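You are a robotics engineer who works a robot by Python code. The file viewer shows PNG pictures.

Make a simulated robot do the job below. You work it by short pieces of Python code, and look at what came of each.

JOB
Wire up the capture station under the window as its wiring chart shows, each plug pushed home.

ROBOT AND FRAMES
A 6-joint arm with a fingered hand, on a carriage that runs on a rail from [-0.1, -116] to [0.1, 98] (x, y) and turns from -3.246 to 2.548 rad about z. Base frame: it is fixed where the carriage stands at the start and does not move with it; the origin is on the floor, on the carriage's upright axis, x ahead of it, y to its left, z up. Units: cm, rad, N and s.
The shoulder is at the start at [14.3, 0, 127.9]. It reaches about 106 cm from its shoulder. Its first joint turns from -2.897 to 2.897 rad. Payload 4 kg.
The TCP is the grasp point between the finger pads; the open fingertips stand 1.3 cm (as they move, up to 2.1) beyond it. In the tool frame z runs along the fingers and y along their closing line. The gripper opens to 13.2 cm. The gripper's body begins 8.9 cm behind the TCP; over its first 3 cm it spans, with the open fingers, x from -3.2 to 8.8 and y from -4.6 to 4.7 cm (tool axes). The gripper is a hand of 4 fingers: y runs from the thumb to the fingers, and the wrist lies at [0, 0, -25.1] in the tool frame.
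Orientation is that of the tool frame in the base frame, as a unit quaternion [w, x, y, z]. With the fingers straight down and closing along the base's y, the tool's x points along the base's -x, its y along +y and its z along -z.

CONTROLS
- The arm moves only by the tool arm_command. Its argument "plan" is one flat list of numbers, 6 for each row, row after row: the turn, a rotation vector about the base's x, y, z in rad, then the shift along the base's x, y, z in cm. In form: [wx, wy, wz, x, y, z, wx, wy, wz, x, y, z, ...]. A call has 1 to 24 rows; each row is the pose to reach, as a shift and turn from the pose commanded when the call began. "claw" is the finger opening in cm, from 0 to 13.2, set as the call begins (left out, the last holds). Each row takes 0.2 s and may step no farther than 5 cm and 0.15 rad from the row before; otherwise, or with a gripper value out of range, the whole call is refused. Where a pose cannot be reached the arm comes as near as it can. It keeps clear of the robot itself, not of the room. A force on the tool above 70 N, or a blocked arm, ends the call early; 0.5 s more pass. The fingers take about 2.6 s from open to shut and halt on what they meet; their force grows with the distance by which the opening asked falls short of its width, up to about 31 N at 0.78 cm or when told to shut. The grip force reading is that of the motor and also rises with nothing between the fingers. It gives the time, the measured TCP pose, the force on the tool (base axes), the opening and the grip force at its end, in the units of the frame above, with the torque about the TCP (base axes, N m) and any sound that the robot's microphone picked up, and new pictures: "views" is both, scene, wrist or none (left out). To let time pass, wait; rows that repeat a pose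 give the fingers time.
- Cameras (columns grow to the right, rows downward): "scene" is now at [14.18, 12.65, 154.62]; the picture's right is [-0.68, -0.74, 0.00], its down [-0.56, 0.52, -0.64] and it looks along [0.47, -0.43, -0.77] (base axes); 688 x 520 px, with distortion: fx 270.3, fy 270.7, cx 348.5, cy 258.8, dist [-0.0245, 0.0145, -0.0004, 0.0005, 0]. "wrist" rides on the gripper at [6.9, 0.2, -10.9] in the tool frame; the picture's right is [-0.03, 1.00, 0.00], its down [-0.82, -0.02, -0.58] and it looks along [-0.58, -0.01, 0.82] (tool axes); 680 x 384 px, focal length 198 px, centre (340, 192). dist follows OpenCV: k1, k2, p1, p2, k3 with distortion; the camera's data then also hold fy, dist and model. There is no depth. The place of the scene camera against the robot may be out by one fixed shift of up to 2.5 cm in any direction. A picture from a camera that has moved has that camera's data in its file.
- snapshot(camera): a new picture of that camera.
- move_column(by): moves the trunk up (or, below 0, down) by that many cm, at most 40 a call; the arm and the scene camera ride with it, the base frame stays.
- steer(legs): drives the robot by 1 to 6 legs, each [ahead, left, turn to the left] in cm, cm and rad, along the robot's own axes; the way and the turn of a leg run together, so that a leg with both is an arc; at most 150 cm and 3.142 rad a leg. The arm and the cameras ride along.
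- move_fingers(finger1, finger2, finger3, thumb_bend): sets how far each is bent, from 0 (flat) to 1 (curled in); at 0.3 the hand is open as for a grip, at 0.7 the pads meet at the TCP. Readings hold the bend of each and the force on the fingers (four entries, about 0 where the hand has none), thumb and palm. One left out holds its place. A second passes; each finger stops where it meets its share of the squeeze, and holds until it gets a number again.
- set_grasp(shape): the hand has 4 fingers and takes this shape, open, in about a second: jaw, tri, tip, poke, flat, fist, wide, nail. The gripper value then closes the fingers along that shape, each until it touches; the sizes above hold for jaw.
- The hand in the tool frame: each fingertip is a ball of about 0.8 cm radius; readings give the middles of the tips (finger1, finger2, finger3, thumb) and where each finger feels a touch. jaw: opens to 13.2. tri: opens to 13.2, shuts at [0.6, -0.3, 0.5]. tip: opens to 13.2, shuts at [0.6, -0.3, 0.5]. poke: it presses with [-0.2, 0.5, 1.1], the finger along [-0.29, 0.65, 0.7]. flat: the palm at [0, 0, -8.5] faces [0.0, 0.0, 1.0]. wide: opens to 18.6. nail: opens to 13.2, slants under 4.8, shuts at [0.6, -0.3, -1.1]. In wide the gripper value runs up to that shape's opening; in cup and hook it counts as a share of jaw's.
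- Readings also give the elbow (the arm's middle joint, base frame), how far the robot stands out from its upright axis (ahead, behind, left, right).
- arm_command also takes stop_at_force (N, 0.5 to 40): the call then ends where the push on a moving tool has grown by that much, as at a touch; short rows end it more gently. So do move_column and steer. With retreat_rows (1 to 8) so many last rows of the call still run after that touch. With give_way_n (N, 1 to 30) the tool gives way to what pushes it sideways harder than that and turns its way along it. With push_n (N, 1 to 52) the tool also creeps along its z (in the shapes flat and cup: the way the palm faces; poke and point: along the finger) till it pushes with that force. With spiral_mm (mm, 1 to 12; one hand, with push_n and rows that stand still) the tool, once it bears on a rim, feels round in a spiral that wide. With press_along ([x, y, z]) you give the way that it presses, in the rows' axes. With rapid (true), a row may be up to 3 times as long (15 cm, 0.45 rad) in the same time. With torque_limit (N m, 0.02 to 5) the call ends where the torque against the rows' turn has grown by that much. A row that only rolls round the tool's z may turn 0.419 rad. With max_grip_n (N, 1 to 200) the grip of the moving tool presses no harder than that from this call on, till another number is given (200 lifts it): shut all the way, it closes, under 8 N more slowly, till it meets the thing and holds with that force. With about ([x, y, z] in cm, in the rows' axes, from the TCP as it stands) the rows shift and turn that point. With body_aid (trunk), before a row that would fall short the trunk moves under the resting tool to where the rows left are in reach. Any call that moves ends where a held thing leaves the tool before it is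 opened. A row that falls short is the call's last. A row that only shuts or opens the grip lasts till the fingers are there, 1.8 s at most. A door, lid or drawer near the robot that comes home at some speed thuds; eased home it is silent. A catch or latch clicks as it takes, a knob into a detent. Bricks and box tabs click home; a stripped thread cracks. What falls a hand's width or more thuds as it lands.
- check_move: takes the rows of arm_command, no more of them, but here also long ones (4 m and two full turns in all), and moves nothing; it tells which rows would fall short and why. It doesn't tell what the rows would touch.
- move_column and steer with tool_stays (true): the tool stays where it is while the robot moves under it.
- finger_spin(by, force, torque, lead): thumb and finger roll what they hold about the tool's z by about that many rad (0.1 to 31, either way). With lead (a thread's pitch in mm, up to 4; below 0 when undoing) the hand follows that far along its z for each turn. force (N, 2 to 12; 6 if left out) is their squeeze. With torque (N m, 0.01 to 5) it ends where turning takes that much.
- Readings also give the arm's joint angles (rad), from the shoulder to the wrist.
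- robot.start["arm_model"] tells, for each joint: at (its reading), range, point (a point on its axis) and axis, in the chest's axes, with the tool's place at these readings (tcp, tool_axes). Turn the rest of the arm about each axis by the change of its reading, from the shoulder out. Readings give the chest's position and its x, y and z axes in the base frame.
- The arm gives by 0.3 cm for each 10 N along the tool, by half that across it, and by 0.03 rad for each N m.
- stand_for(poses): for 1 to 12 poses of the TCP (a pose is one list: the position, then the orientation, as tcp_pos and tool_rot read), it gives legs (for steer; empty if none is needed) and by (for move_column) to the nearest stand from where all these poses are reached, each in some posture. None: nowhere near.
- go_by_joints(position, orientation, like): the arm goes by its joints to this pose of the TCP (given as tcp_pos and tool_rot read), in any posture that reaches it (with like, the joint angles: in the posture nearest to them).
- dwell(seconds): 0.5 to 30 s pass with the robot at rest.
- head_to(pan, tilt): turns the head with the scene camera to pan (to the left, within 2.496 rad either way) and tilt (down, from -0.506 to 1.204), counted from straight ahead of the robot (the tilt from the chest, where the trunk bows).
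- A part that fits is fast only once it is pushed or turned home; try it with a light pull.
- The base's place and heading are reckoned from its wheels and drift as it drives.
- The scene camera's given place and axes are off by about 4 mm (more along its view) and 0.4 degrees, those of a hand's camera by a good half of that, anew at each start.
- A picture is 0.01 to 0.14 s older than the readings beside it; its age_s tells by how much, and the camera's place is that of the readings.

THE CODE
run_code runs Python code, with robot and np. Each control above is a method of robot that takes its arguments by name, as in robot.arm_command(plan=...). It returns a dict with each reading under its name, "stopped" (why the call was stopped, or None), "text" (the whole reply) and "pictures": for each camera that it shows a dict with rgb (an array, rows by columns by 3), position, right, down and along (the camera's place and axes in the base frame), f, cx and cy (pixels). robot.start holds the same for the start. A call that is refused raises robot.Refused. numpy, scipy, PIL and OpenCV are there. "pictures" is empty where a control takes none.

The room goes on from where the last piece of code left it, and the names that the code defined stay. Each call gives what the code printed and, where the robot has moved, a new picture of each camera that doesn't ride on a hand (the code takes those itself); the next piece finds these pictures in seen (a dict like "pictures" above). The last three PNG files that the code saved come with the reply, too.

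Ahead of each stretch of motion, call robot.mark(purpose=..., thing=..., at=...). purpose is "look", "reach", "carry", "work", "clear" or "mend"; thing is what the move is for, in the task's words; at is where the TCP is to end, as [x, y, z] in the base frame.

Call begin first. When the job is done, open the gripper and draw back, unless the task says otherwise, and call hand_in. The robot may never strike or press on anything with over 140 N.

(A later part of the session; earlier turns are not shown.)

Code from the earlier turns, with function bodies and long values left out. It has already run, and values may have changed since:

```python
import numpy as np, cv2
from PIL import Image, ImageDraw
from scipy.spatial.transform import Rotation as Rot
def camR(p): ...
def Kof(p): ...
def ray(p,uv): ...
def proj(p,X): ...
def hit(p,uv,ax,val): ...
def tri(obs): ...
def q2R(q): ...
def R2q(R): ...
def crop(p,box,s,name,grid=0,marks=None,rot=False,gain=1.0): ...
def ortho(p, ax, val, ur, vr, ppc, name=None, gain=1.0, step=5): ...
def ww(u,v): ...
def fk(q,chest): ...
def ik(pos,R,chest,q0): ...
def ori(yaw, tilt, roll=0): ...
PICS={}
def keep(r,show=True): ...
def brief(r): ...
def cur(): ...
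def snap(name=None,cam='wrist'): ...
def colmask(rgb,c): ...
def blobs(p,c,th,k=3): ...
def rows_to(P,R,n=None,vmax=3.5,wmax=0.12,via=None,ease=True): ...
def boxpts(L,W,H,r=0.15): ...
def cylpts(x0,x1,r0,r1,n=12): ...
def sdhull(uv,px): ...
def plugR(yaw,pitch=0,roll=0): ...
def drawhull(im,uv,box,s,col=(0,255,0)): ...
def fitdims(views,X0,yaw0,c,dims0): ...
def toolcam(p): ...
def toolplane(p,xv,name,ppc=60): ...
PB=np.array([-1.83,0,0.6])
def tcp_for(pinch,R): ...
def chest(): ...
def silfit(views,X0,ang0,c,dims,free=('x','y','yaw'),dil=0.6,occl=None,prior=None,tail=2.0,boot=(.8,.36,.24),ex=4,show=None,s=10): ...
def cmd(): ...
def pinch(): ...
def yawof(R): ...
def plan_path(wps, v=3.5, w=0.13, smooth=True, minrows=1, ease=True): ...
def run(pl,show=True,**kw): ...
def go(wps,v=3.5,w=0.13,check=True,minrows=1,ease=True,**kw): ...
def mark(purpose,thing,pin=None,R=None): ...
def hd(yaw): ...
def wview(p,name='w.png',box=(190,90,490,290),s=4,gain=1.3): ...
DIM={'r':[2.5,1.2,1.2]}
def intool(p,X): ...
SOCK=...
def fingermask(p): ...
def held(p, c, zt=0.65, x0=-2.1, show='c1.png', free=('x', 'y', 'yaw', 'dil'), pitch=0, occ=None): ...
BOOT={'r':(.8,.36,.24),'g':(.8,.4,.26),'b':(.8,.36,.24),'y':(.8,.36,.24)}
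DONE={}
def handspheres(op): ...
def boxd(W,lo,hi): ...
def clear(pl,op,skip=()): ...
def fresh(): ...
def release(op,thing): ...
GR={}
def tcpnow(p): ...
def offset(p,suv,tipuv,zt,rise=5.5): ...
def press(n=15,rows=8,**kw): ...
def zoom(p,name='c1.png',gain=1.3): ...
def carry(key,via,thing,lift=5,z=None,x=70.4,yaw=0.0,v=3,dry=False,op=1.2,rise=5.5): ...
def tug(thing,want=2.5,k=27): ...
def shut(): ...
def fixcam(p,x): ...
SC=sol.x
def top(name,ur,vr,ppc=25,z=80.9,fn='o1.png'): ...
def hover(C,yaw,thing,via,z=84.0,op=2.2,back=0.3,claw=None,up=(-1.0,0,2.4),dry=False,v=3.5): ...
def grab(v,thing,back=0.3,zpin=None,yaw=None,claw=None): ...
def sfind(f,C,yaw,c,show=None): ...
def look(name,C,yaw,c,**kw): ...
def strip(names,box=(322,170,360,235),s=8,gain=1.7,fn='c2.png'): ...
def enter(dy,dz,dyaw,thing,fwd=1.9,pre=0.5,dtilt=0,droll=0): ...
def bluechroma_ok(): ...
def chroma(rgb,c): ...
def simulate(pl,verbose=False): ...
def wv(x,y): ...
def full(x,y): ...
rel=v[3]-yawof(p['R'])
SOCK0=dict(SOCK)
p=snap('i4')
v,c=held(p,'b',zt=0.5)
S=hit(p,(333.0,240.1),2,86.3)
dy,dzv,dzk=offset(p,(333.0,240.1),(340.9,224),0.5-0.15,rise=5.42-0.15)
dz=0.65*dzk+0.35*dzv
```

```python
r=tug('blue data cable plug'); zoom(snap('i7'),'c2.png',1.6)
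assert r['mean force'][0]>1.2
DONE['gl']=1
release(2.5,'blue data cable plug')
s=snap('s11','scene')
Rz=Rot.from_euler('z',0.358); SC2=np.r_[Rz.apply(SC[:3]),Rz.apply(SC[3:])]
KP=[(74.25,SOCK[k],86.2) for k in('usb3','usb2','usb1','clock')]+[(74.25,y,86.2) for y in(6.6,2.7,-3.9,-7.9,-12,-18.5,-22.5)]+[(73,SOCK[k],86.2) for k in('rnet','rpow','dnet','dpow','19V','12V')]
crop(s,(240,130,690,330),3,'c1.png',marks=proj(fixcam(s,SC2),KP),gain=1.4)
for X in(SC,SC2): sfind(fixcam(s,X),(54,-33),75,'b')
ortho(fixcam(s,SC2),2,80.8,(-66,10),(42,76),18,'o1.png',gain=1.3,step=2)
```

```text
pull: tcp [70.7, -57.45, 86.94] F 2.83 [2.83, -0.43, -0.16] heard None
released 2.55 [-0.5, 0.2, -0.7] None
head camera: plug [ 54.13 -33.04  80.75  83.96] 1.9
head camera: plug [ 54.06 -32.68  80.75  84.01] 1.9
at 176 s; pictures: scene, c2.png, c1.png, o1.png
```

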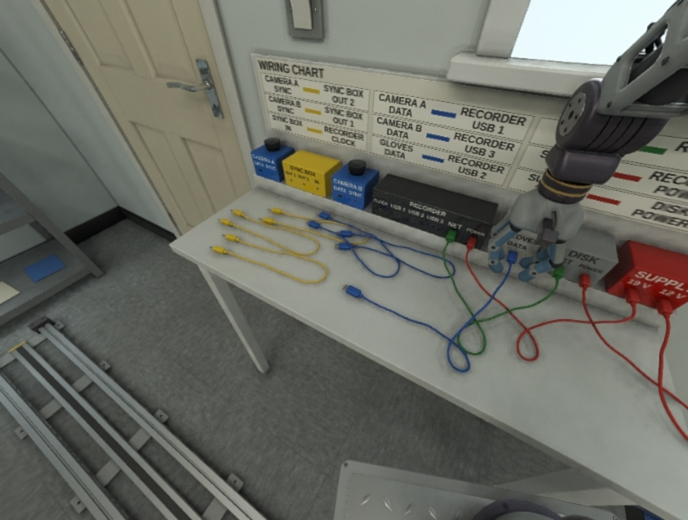

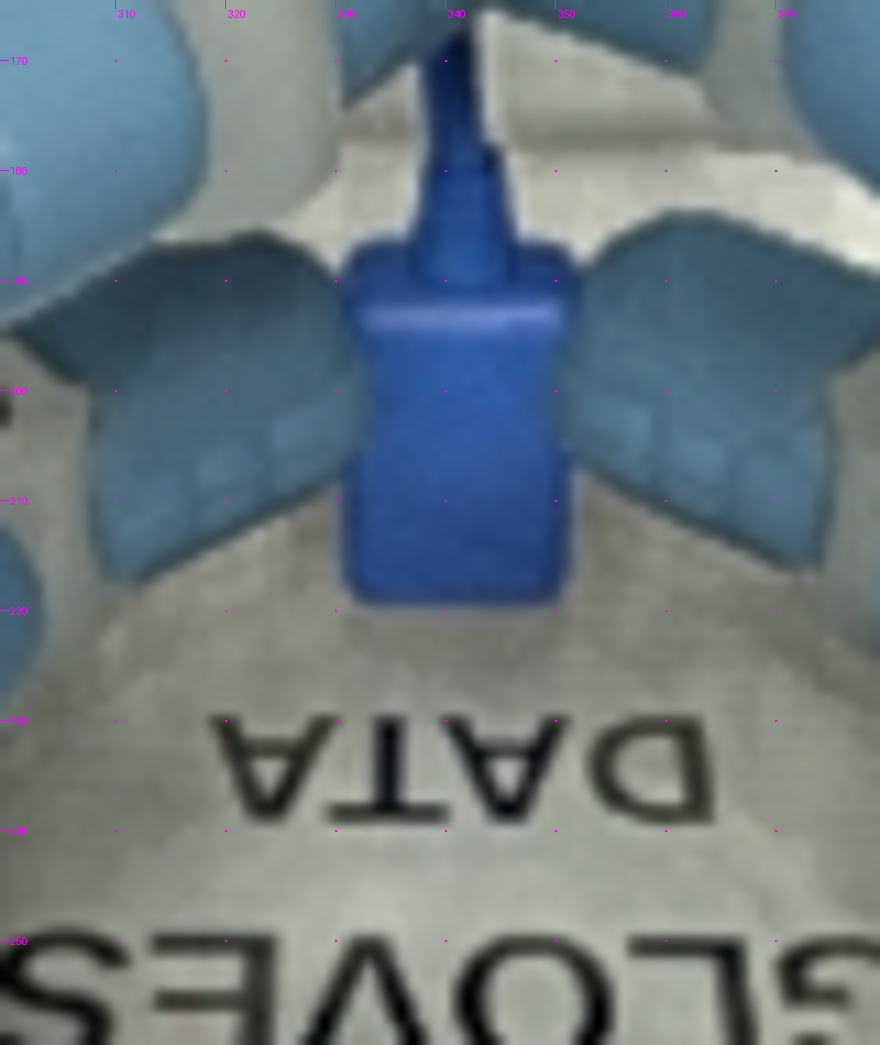

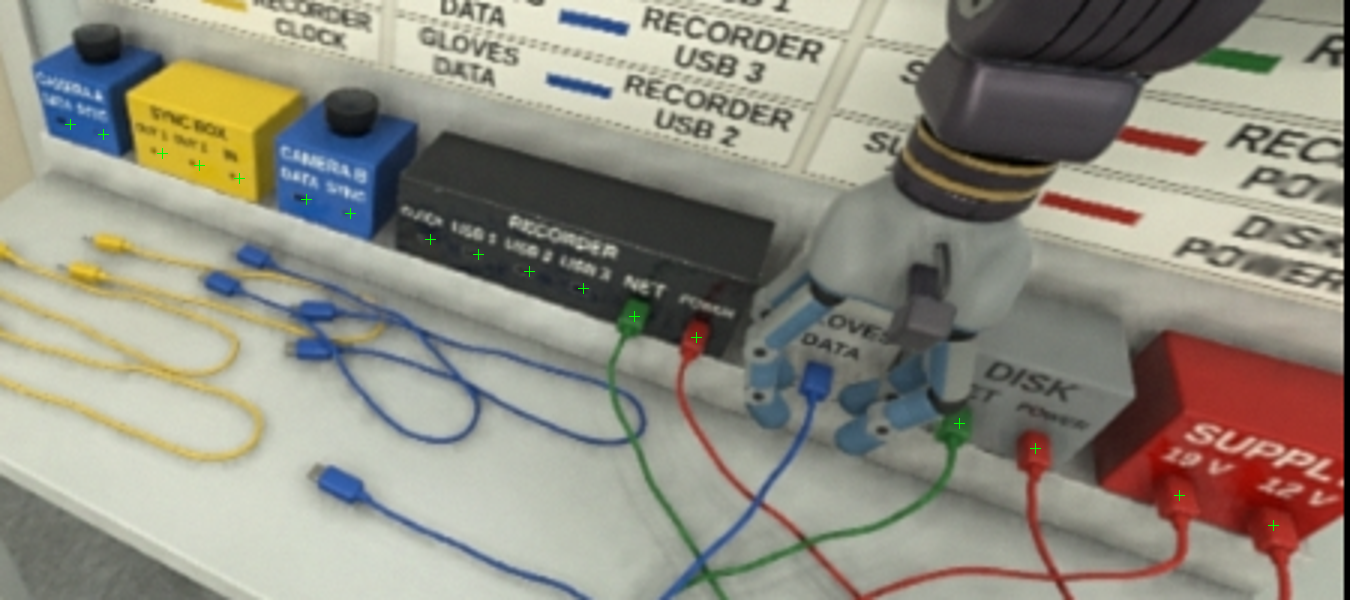

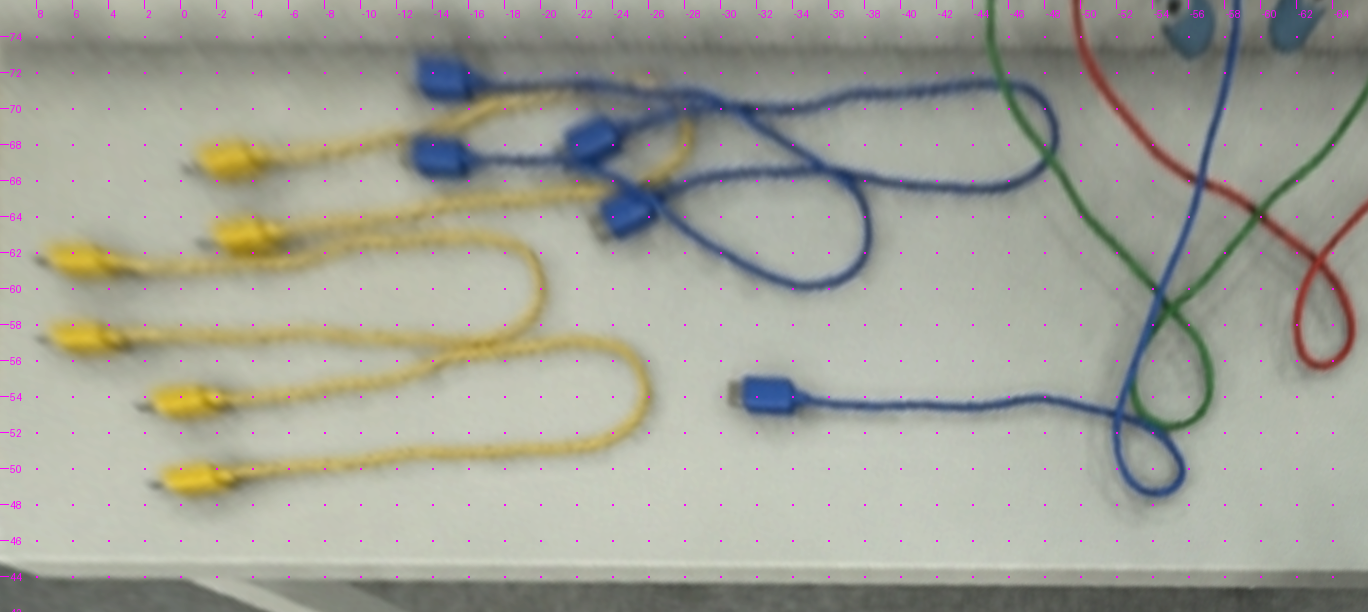

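```python
SC=SC2; SC[0]+=0.3
r=hover((54.3,-32.8),84,'blue data cable, other plug',[((64,-51,90.5),20),((56,-35,89.5),70)],op=2.6)
v=look('j1',(54.3,-32.8),84,'b')
```

```text
rows 14 {'dev': 0.85, 'sill': 0.25, 'gl': 0.42} step 0.09 margin 0.31 minj6 0.66 q [-0.57  0.27  0.    2.21  0.    0.66 -2.11]
t 179.7 stop None tcp [54.07, -34.91, 84.68] F [-0.1, -0.7, -0.4] T [0.01, -0.01, 0.04] w 2.54 gf 0.1 q [-0.567, 0.272, 0.0, 2.206, -0.005, 0.665, -2.101]
    {"joints allow a turn about the tool's z of": [5.061, -0.873]}
plug [ 54.35 -32.91  80.75  86.53   0.     0.     2.4    1.55   1.1    0.34] 2.6
at 180 s; pictures: scene, w.png, c1.png
```

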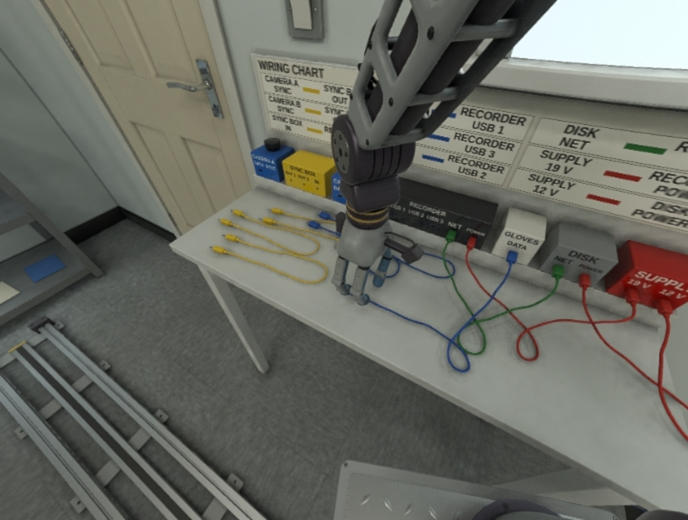

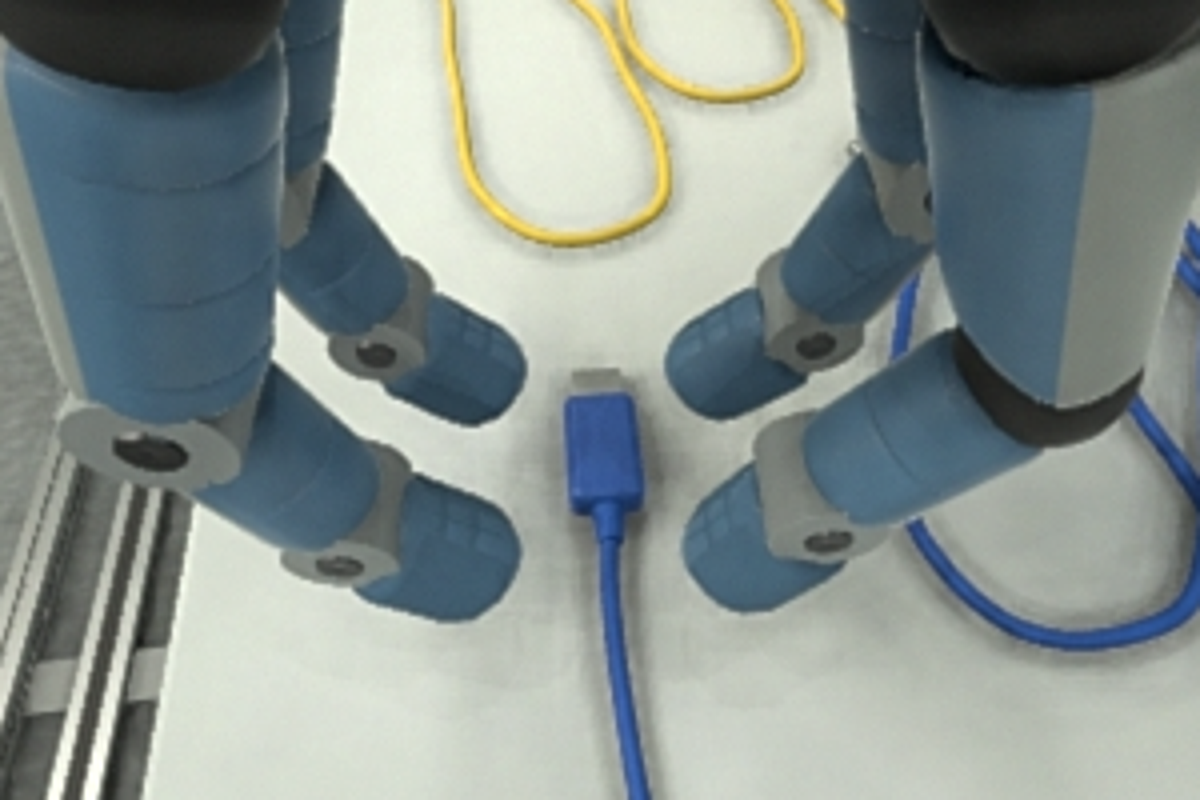

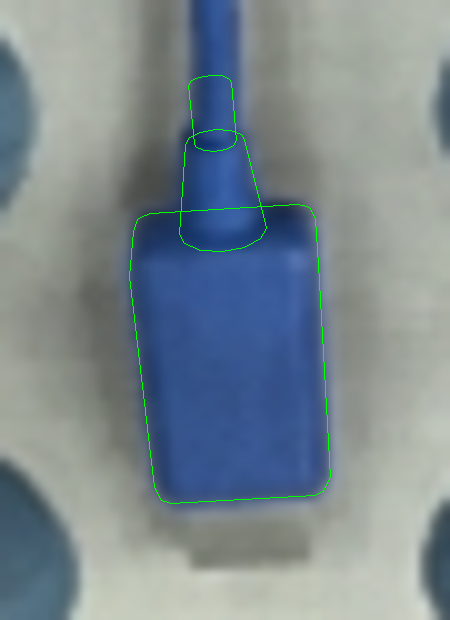

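```python
def pick(v,thing,c,tag,**kw):
    r=grab(v,thing,**kw); snap(tag+'a')
    assert abs(r['tcp_pos'][2]-81.5)<0.3
    r=shut(); assert min(r['finger forces'][1:3])>10
    p=snap(tag+'b'); vv,cost=held(p,c,zt=GR['z']-80.87); rel=vv[3]-yawof(p['R']); print('held',vv.round(2),intool(p,vv[:3]).round(2),'rel yaw',round(rel,1),'cost',round(cost,1))
    return rel
rel=pick(v,'blue data cable, other plug','b','j2')
r=carry('usb2',[((59,-34.5,88.5),50),((64,-37,87.8),10)],'blue data cable plug to RECORDER USB 2',lift=5.5,rise=5.32,yaw=0.2-rel,x=70.2,op=1.6)
p=snap('j3'); wview(p); zoom(p,'c1.png',2); strip(['j2a','j2b','j3'],s=10)
v,c=held(p,'b',zt=0.5,show=None); print(v.round(2),intool(p,v[:3]).round(2),v[3]-yawof(p['R']))
```

```text
down: tcp [54.13, -35.04, 81.4] F [-0.6, 1.0, -0.1] stop True [None, [-1.46, 1.96, 1.39], None, None]
shut: tcp [ 54.24 -35.04  81.46] F [0.0, -0.2, 0.8] forces [0.0, 27.2, 27.8, 0.0, 0.1, 0.0] touch [None, [-1.74, 0.79, 0.46], [-1.87, -0.97, 0.34], None] tips [[-1.79, 1.16, 0.33], [-1.85, -1.45, 0.35]]
held [ 54.47 -33.21  80.81  85.79   0.     0.     2.4    1.55   1.1    0.43] [-1.86 -0.07  0.59] rel yaw -0.4 cost 2.3
rows 15 {} step 0.11 margin 0.35 minj6 0.62 q [-0.3   0.39  0.    1.94  0.    0.81 -0.91]
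t 187.7 stop None tcp [68.26, -37.45, 86.77] F [0.2, -0.9, -0.4] T [-0.01, 0.0, 0.01] w 0.0 gf 31.7 q [-0.302, 0.386, 0.0, 1.95, 0.002, 0.805, -0.918]
    {'touch': [None, [-1.8, 0.83, 0.37], [-1.8, -0.88, 0.43], None], "joints allow a turn about the tool's z of": [3.84, -2.094]}
[0.0, 27.5, 27.5, 0.0, 0.1, 0.1]
[ 70.06 -37.46  86.25   1.19   0.     0.     2.4    1.55   1.1    0.17] [-1.85 -0.05  0.5 ] 0.39256096308931476
at 188 s; pictures: scene, w.png, c1.png, c2.png
```

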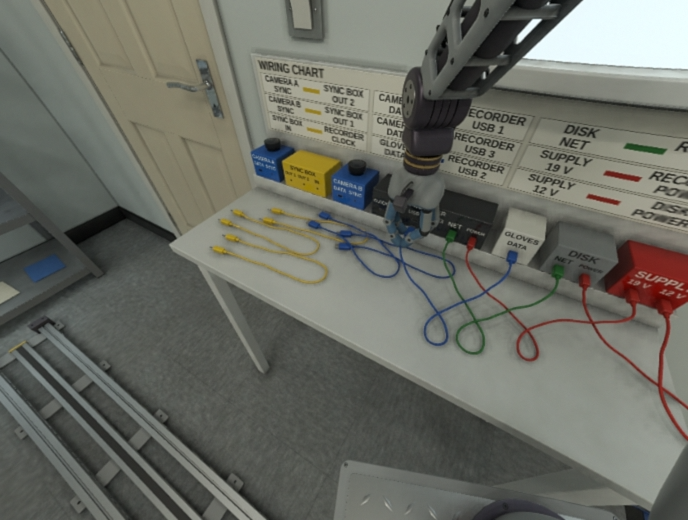

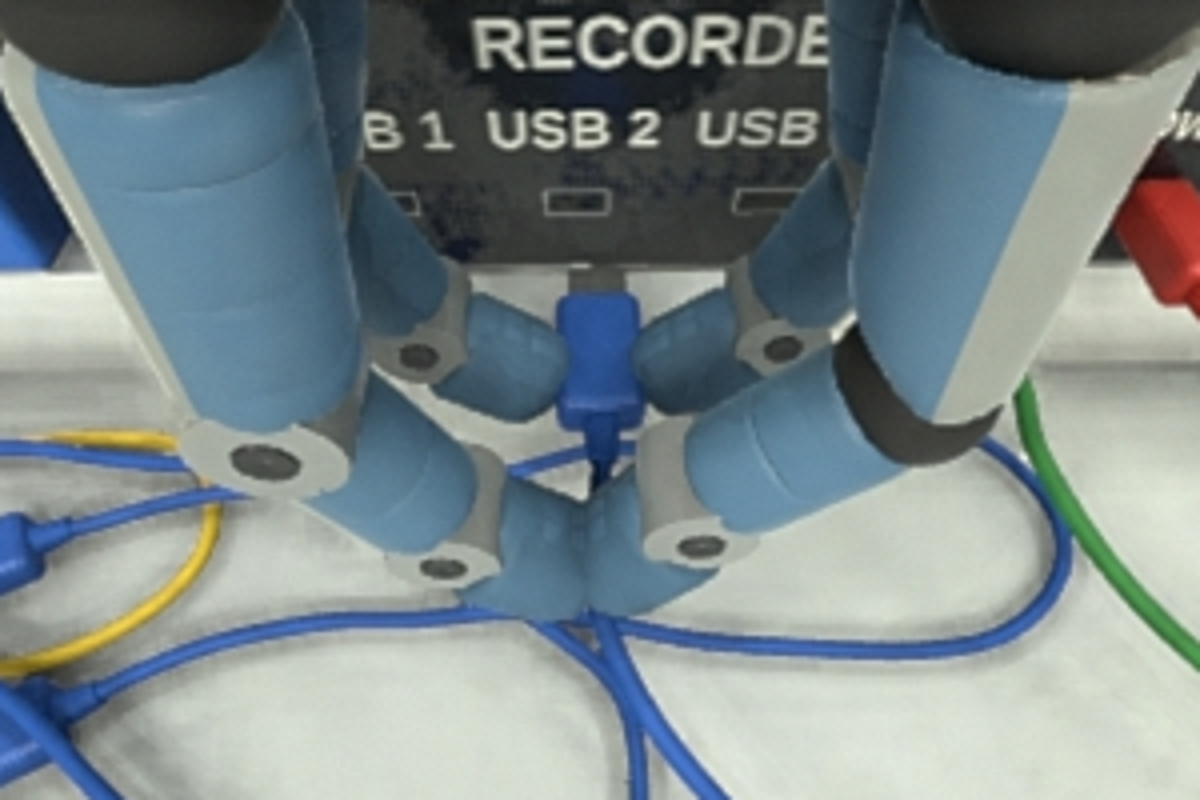

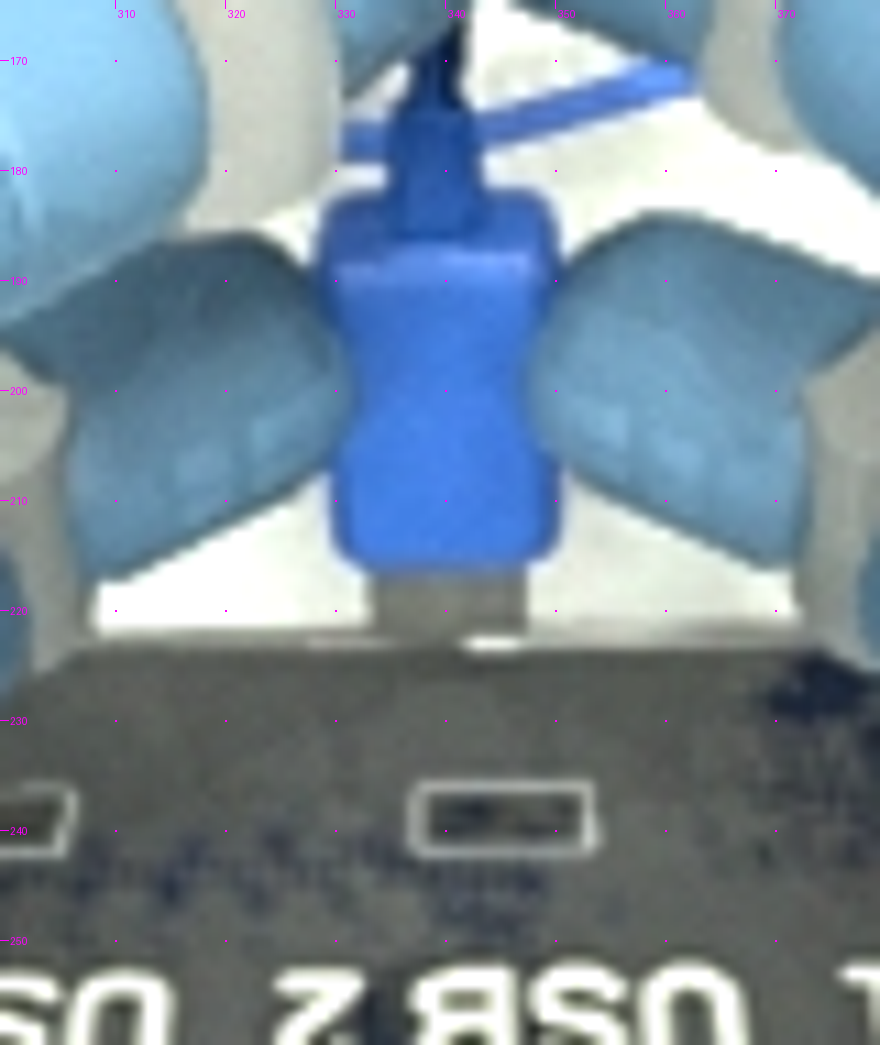

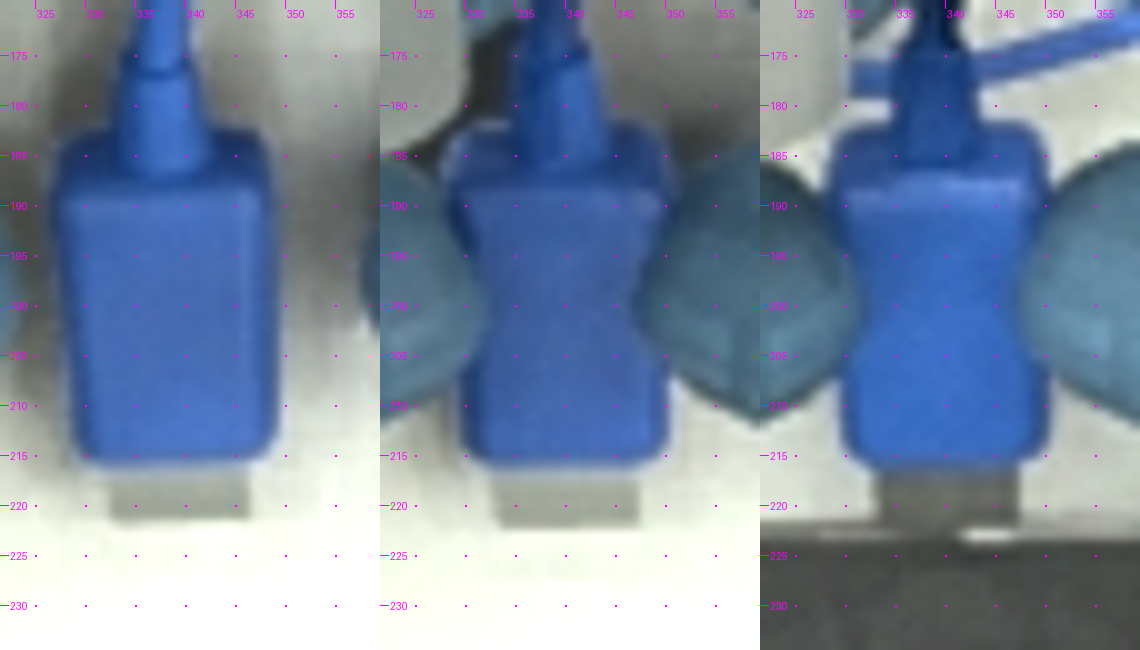

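```python
S=hit(p,(345.2,239.0),2,86.3); print('socket by height',S.round(2),'tcp',tcpnow(p).round(2))
XE=74.15
dy,dzv,dzk=offset(p,(345.2,239.0),(340.3,220),0.58-0.13,rise=5.37)
print('edge yaw',[hit(p,u,2,84.3).round(2) for u in((312,223.4),(368,223.3))])
dz=0.65*dzk+0.35*dzv
r=enter(dy+0.04,dz,-0.9,'blue data cable plug into RECORDER USB 2',fwd=2.3,pre=0.9)
zoom(snap('j4'),'c2.png',2)
if r['tcp_pos'][0]>70.3:
    r=press(n=17,rows=9); zoom(snap('j5'),gain=2)
```

```text
socket by height [ 74.24 -37.04  86.3 ] tcp [ 68.24 -37.44  86.76]
socket [ 74.15 -37.04  86.38] tip [ 72.06 -37.43  86.28] dy 0.39 dz vis 0.1 dz kin 0.07
edge yaw [array([ 74.34, -40.08,  84.3 ]), array([ 74.4 , -34.86,  84.3 ])]
enter: tcp [70.39, -37.06, 86.83] F [-2.5, 0.8, 0.2] stop True None
press: tcp [71.12, -37.08, 86.92] F [-16.6, 3.5, 3.7] stop None heard snap [0.0, 29.5, 27.9, 0.0, 0.1, 0.0]
at 192 s; pictures: scene, c2.png, c1.png
```

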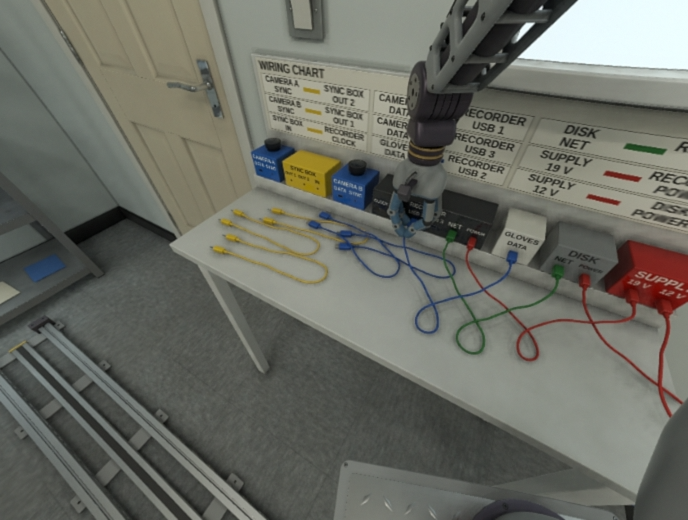

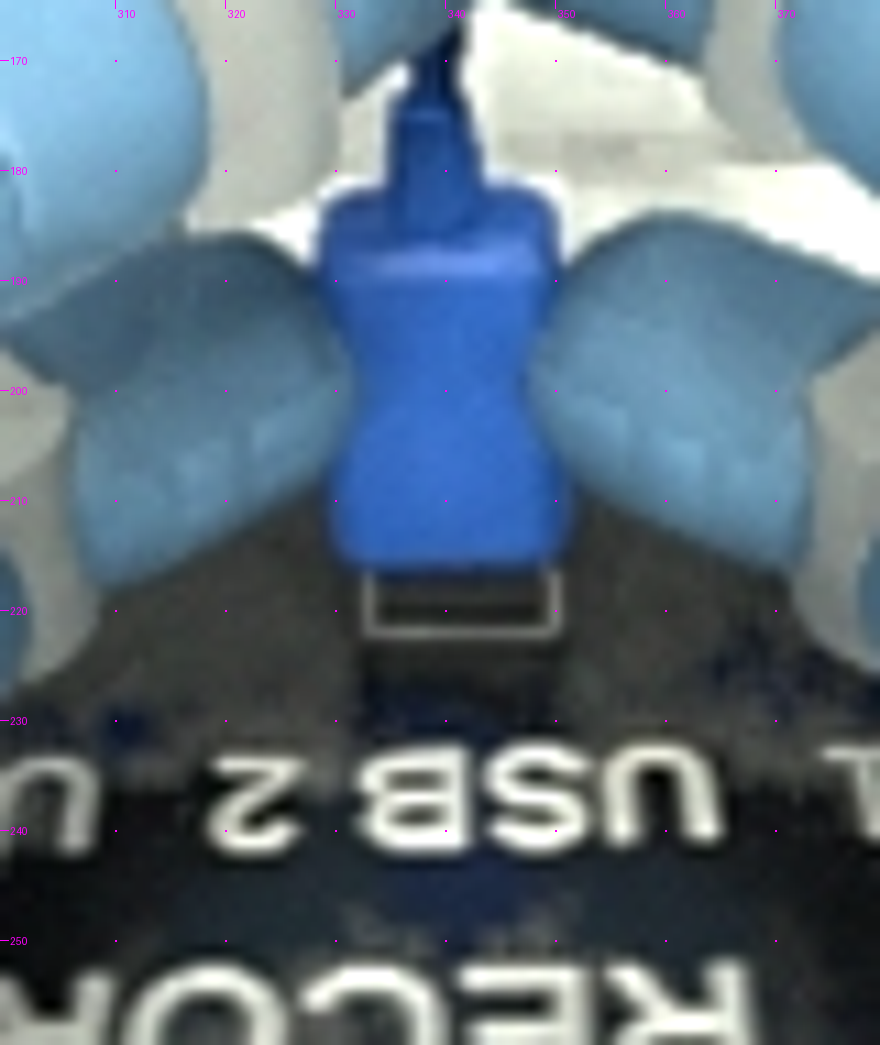

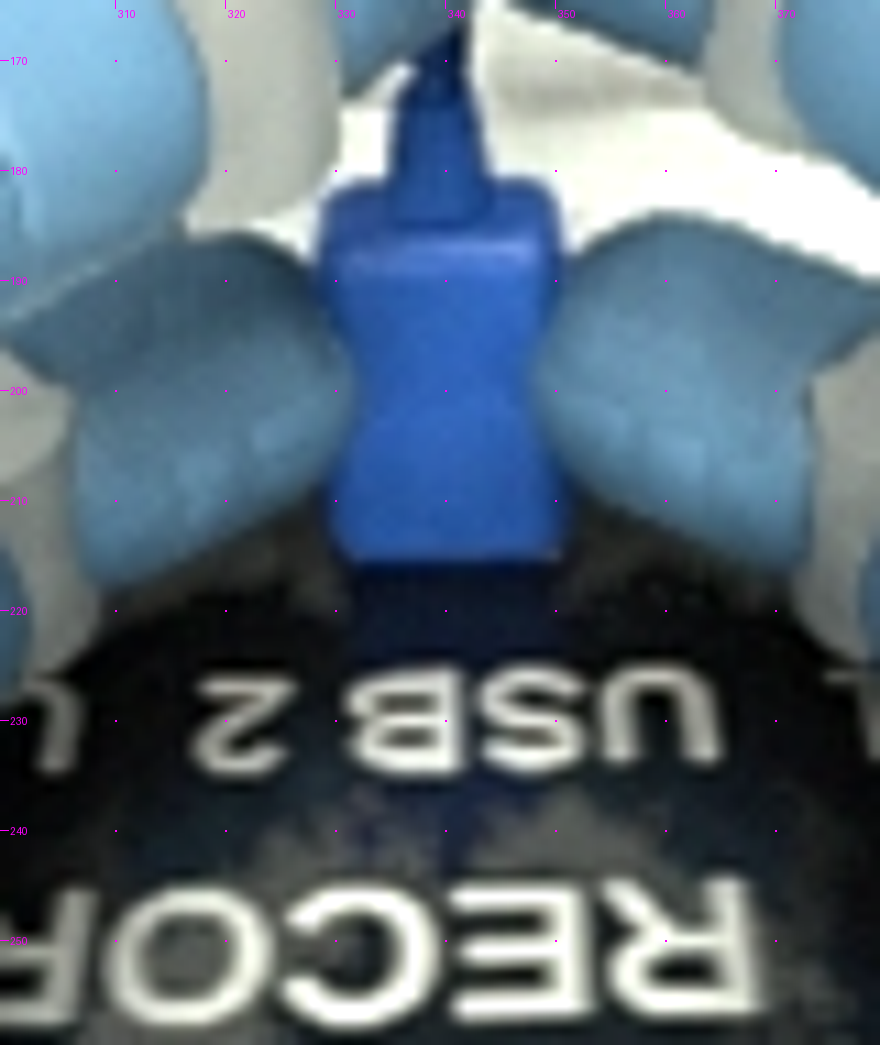

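```python
r=tug('blue data cable plug'); zoom(snap('j6'),'c2.png',2)
assert r['mean force'][0]>1.2
DONE['usb2']=1; SOCK.update(usb2=-37.05,usb3=-41.05,usb1=-33.05,clock=-29.05,Bsync=-22.3,Bdata=-18.3,out1=-3.6,out2=-7.6,Async=3.0,Adata=7.0); SOCK['in']=-11.7
release(2.3,'blue data cable plug')
f=fixcam(snap('s12','scene'),SC); v=sfind(f,(67.5,-14.5),88,'b')
r=hover(v[:2],v[3],'second blue data cable plug',[((66.5,-31,90.5),20),((66,-18,89.5),72)],op=2.3)
v=look('k1',v[:2],v[3],'b')
ortho(PICS['k1'],2,80.4,(-30,-8),(60,75),50,'c2.png',gain=1.3,step=1)
```

```text
pull: tcp [71.2, -37.04, 86.95] F 1.58 [1.58, 2.32, -0.09] heard None
released 2.36 [-0.3, 0.7, -0.1] None
head camera: plug [ 67.53 -14.52  80.75  88.97] 1.3
rows 15 {'dev': 0.67, 'sill': -0.11, 'usb2': 0.24} step 0.12 margin 0.70 minj6 0.87 q [-0.57  0.7   0.    1.44 -0.    0.99 -2.19]
t 197.9 stop None tcp [67.54, -16.66, 84.55] F [0.0, 0.7, -0.2] T [0.0, -0.01, -0.03] w 2.36 gf 0.1 q [-0.565, 0.703, 0.0, 1.449, -0.003, 0.99, -2.19]
    {"joints allow a turn about the tool's z of": [5.061, -0.698]}
plug [ 67.67 -14.58  80.75  87.91   0.     0.     2.4    1.55   1.1    0.45] 2.8
at 198 s; pictures: scene, w.png, c1.png, c2.png
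```

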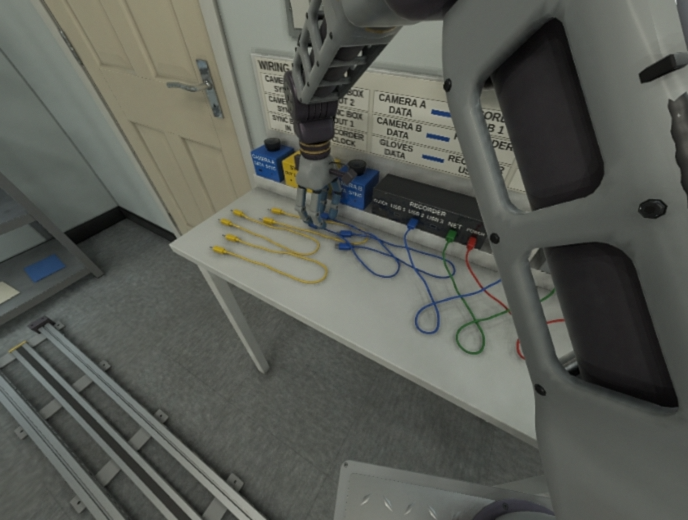

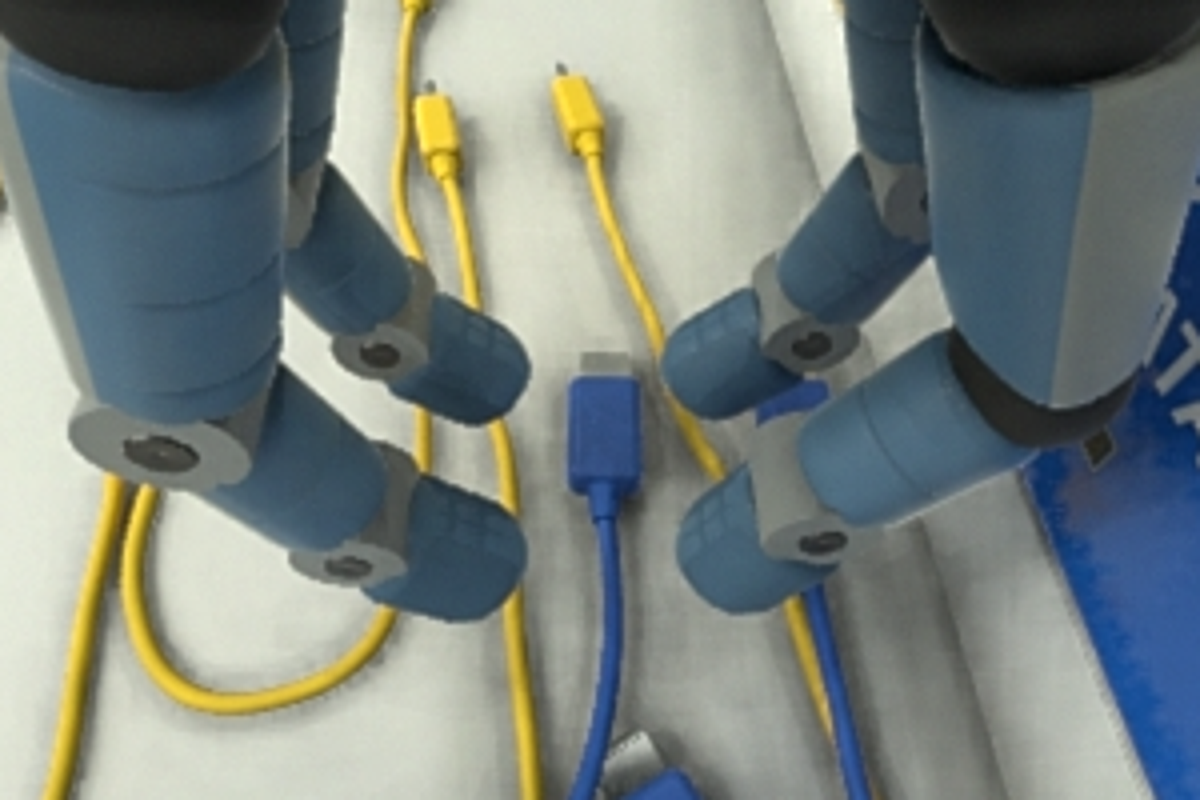

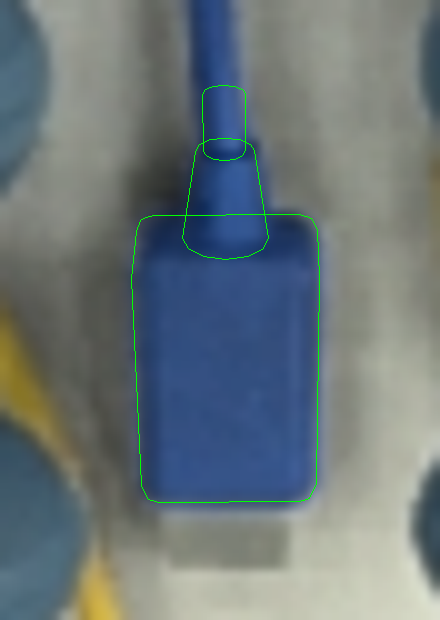

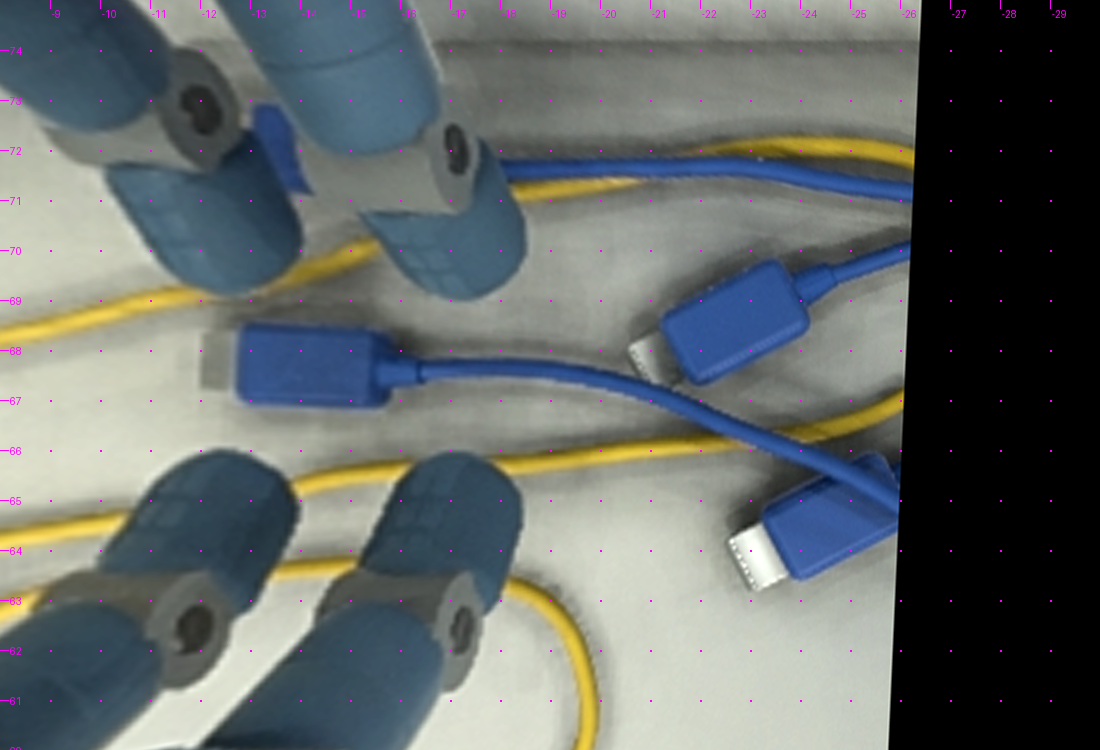

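```python
R=ori(91.5,-3); G=v[:3]-0.4*hd(v[3])
mark('reach','second blue data cable plug',(G[0],G[1],80.9),R)
r=go([((G[0],G[1],82.6),R),((G[0],G[1],81.75),R)],v=0.7,ease=False)
p=snap('k2'); vv,c=silfit([p],v[:3],[v[3],0,0],'b',DIM['b'],free=('x','y','yaw','dil'),tail=.5,boot=BOOT['b'],occl=[fingermask(p)],dil=.3); T=intool(p,vv[:3]); print(vv.round(2),T.round(2))
lat=T[1]-0.02; P0=pinch()+R.apply([0,lat,0])
pl=plan_path([(P0+[0,0,-0.25],R),(P0+[0,0,-0.4],R),(P0+[0,0,-1.1],R)],v=0.16,smooth=False,ease=False)
r=run(pl,claw=1.72,stop_at_force=3.5); print(r['fingertips'],r['finger forces'])
print('pinch z',(cur()[0]+cur()[1].apply(PB)).round(2))
p=snap('k3'); wview(p)
```

```text
t 199.2 stop None tcp [67.64, -16.64, 82.35] F [1.0, -0.1, -0.3] T [0.03, -0.01, 0.05] w 2.36 gf 0.0 q [-0.576, 0.754, 0.0, 1.415, -0.037, 1.014, -2.211]
    {"joints allow a turn about the tool's z of": [5.236, -0.698]}
[ 67.72 -14.31  80.75  87.66   0.     0.     2.4    1.55   1.1    0.48] [-2.37 -0.21  1.61]
t 200.6 stop stopped in row 4: the force on the tool changed by as much as was asked; the commanded pose now lies on the row's line, as far along as the tool got tcp [67.88, -16.63, 82.28] F [-0.1, -0.5, 0.0] T [-0.03, 0.01, -0.02] w 1.57 gf 0.1 q [-0.572, 0.757, 0.0, 1.41, -0.035, 1.016, -2.213]
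    {"joints allow a turn about the tool's z of": [5.236, -0.698], 'stopped in row 4': "the force on the tool changed by as much as was asked; the commanded pose now lies on the row's line, as far along as the tool got"}
[[1.79, 1.72, 0.56], [-1.72, 2.16, 0.64], [-1.82, -1.53, 0.52], [1.91, -1.54, 0.5]] [0.0, 0.1, 0.0, 0.1, 0.0, 0.0]
pinch z [ 67.82 -14.83  81.59]
at 201 s; pictures: scene, w.png
```

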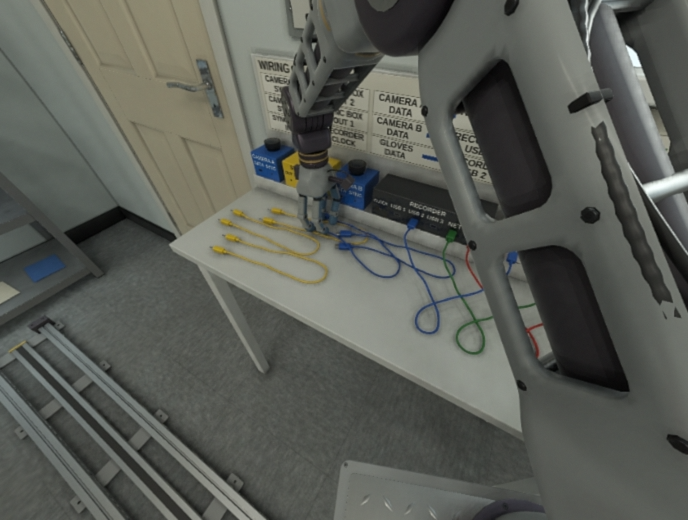

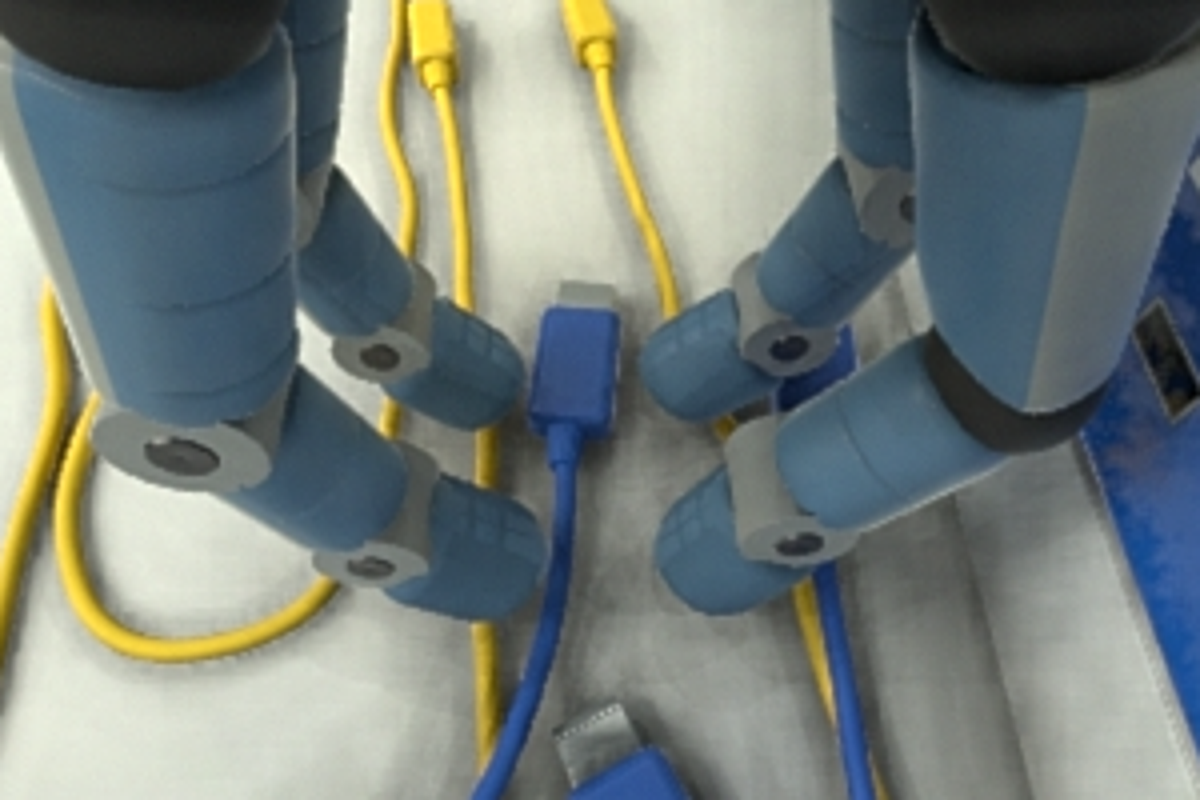

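```python
ims=[crop(PICS[n],(280,150,400,240),6,None,gain=1.5,rot=True) for n in('k2','k3')]
o=Image.new('RGB',(1440,540)); o.paste(ims[0],(0,0)); o.paste(ims[1],(720,0)); o.save('c1.png')
ortho(PICS['k3'],2,80.4,(-24,-8),(62,75),50,'c2.png',gain=1.3,step=1)
for n in('k1','k2','k3'):
    p=PICS[n]; vv,c=silfit([p],[67.6,-14.5,80.75],[88,0,0],'b',DIM['b'],free=('x','y','yaw','dil'),tail=.5,boot=BOOT['b'],occl=[fingermask(p)],dil=.3); print(n,vv.round(2),intool(p,vv[:3]).round(2),round(c,1),p['position'],p['tcp'])
```

```text
k1 [ 67.67 -14.58  80.75  87.91   0.     0.     2.4    1.55   1.1    0.45] [-2.22 -0.15  3.77] 2.8 [ 67.08 -23.69  95.45] [ 67.54 -16.66  84.55]
k2 [ 67.72 -14.31  80.75  87.66   0.     0.     2.4    1.55   1.1    0.48] [-2.37 -0.21  1.61] 3.7 [ 67.61 -22.94  93.75] [ 67.64 -16.64  82.35]
k3 [ 67.3  -14.4   80.75  85.55   0.     0.     2.4    1.55   1.1    0.33] [-2.23  0.38  1.44] 4.2 [ 67.8  -22.88  93.57] [ 67.88 -16.63  82.28]
at 201 s; pictures: c1.png, c2.png
```

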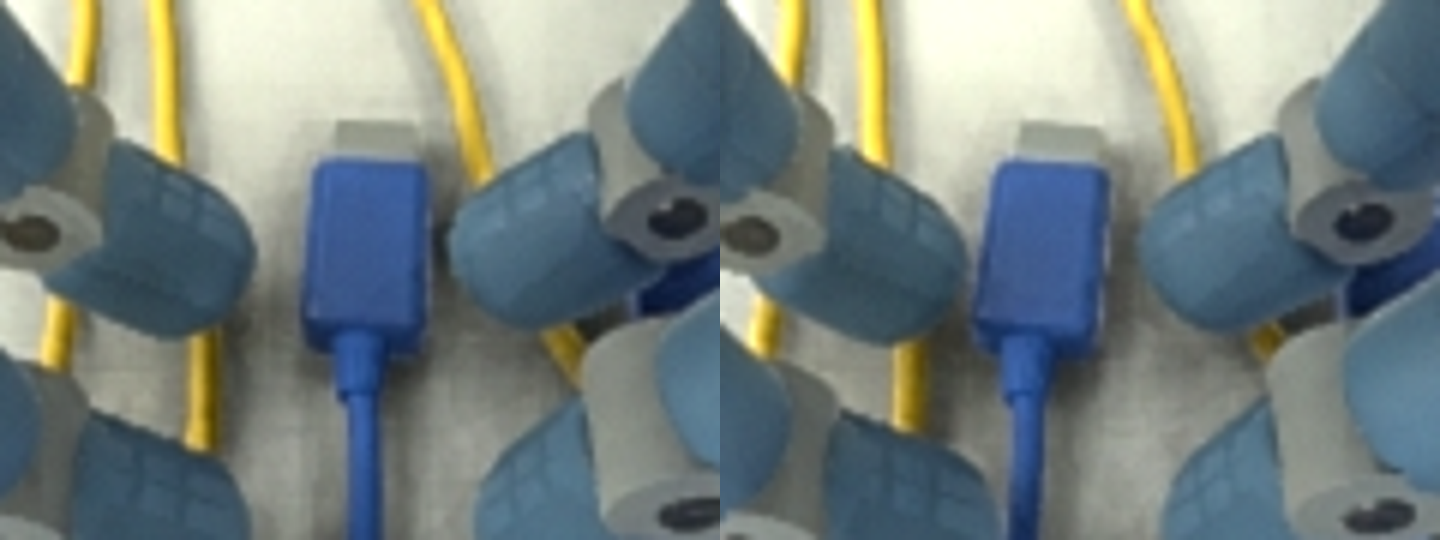

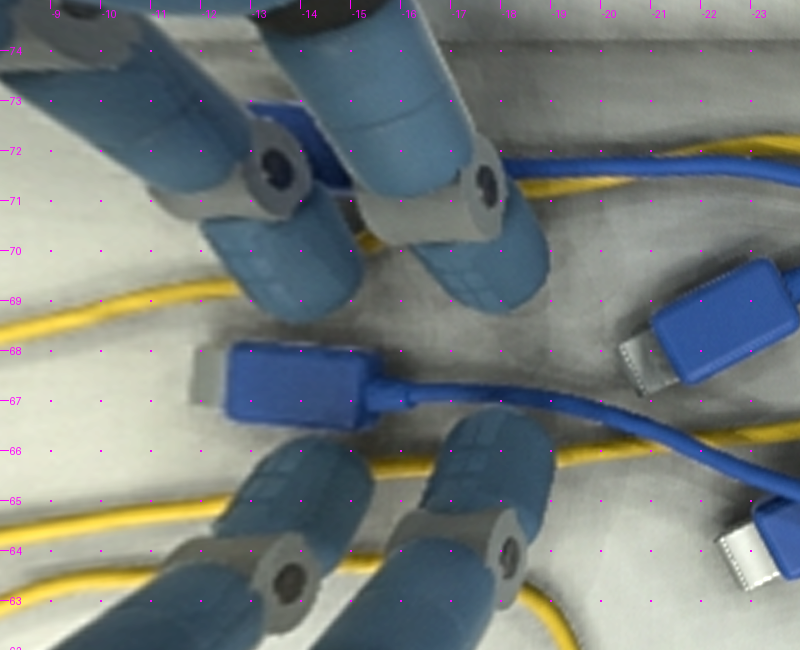

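```python
fresh(); P0=pinch(); R=cmd()[1]
mark('mend','yellow strand beside the blue plug',P0+[0,0,-0.45],R)
pl=plan_path([(P0+[0,0,-0.8],R)],v=0.15,ease=False)
r=run(pl,stop_at_force=3); print(r['fingertips'],r['finger forces'],(cur()[0]+cur()[1].apply(PB)).round(2))
p=snap('k4'); crop(p,(280,150,400,240),8,'c1.png',gain=1.5,rot=True)
```

```text
t 202.6 stop stopped in row 6: the force on the tool changed by as much as was asked; the commanded pose now lies on the row's line, as far along as the tool got tcp [67.88, -16.55, 81.66] F [-0.5, -0.4, -0.2] T [0.01, 0.03, 0.0] w 1.62 gf 0.1 q [-0.574, 0.768, 0.0, 1.412, -0.035, 1.004, -2.211]
    {"joints allow a turn about the tool's z of": [5.236, -0.698], 'stopped in row 6': "the force on the tool changed by as much as was asked; the commanded pose now lies on the row's line, as far along as the tool got"}
[[1.79, 1.72, 0.56], [-1.89, 1.65, 0.52], [-1.8, -1.71, 0.51], [1.91, -1.54, 0.5]] [0.0, 0.0, 0.1, 0.0, 0.0, 0.0] [ 67.83 -14.75  80.97]
at 203 s; pictures: scene, c1.png
```

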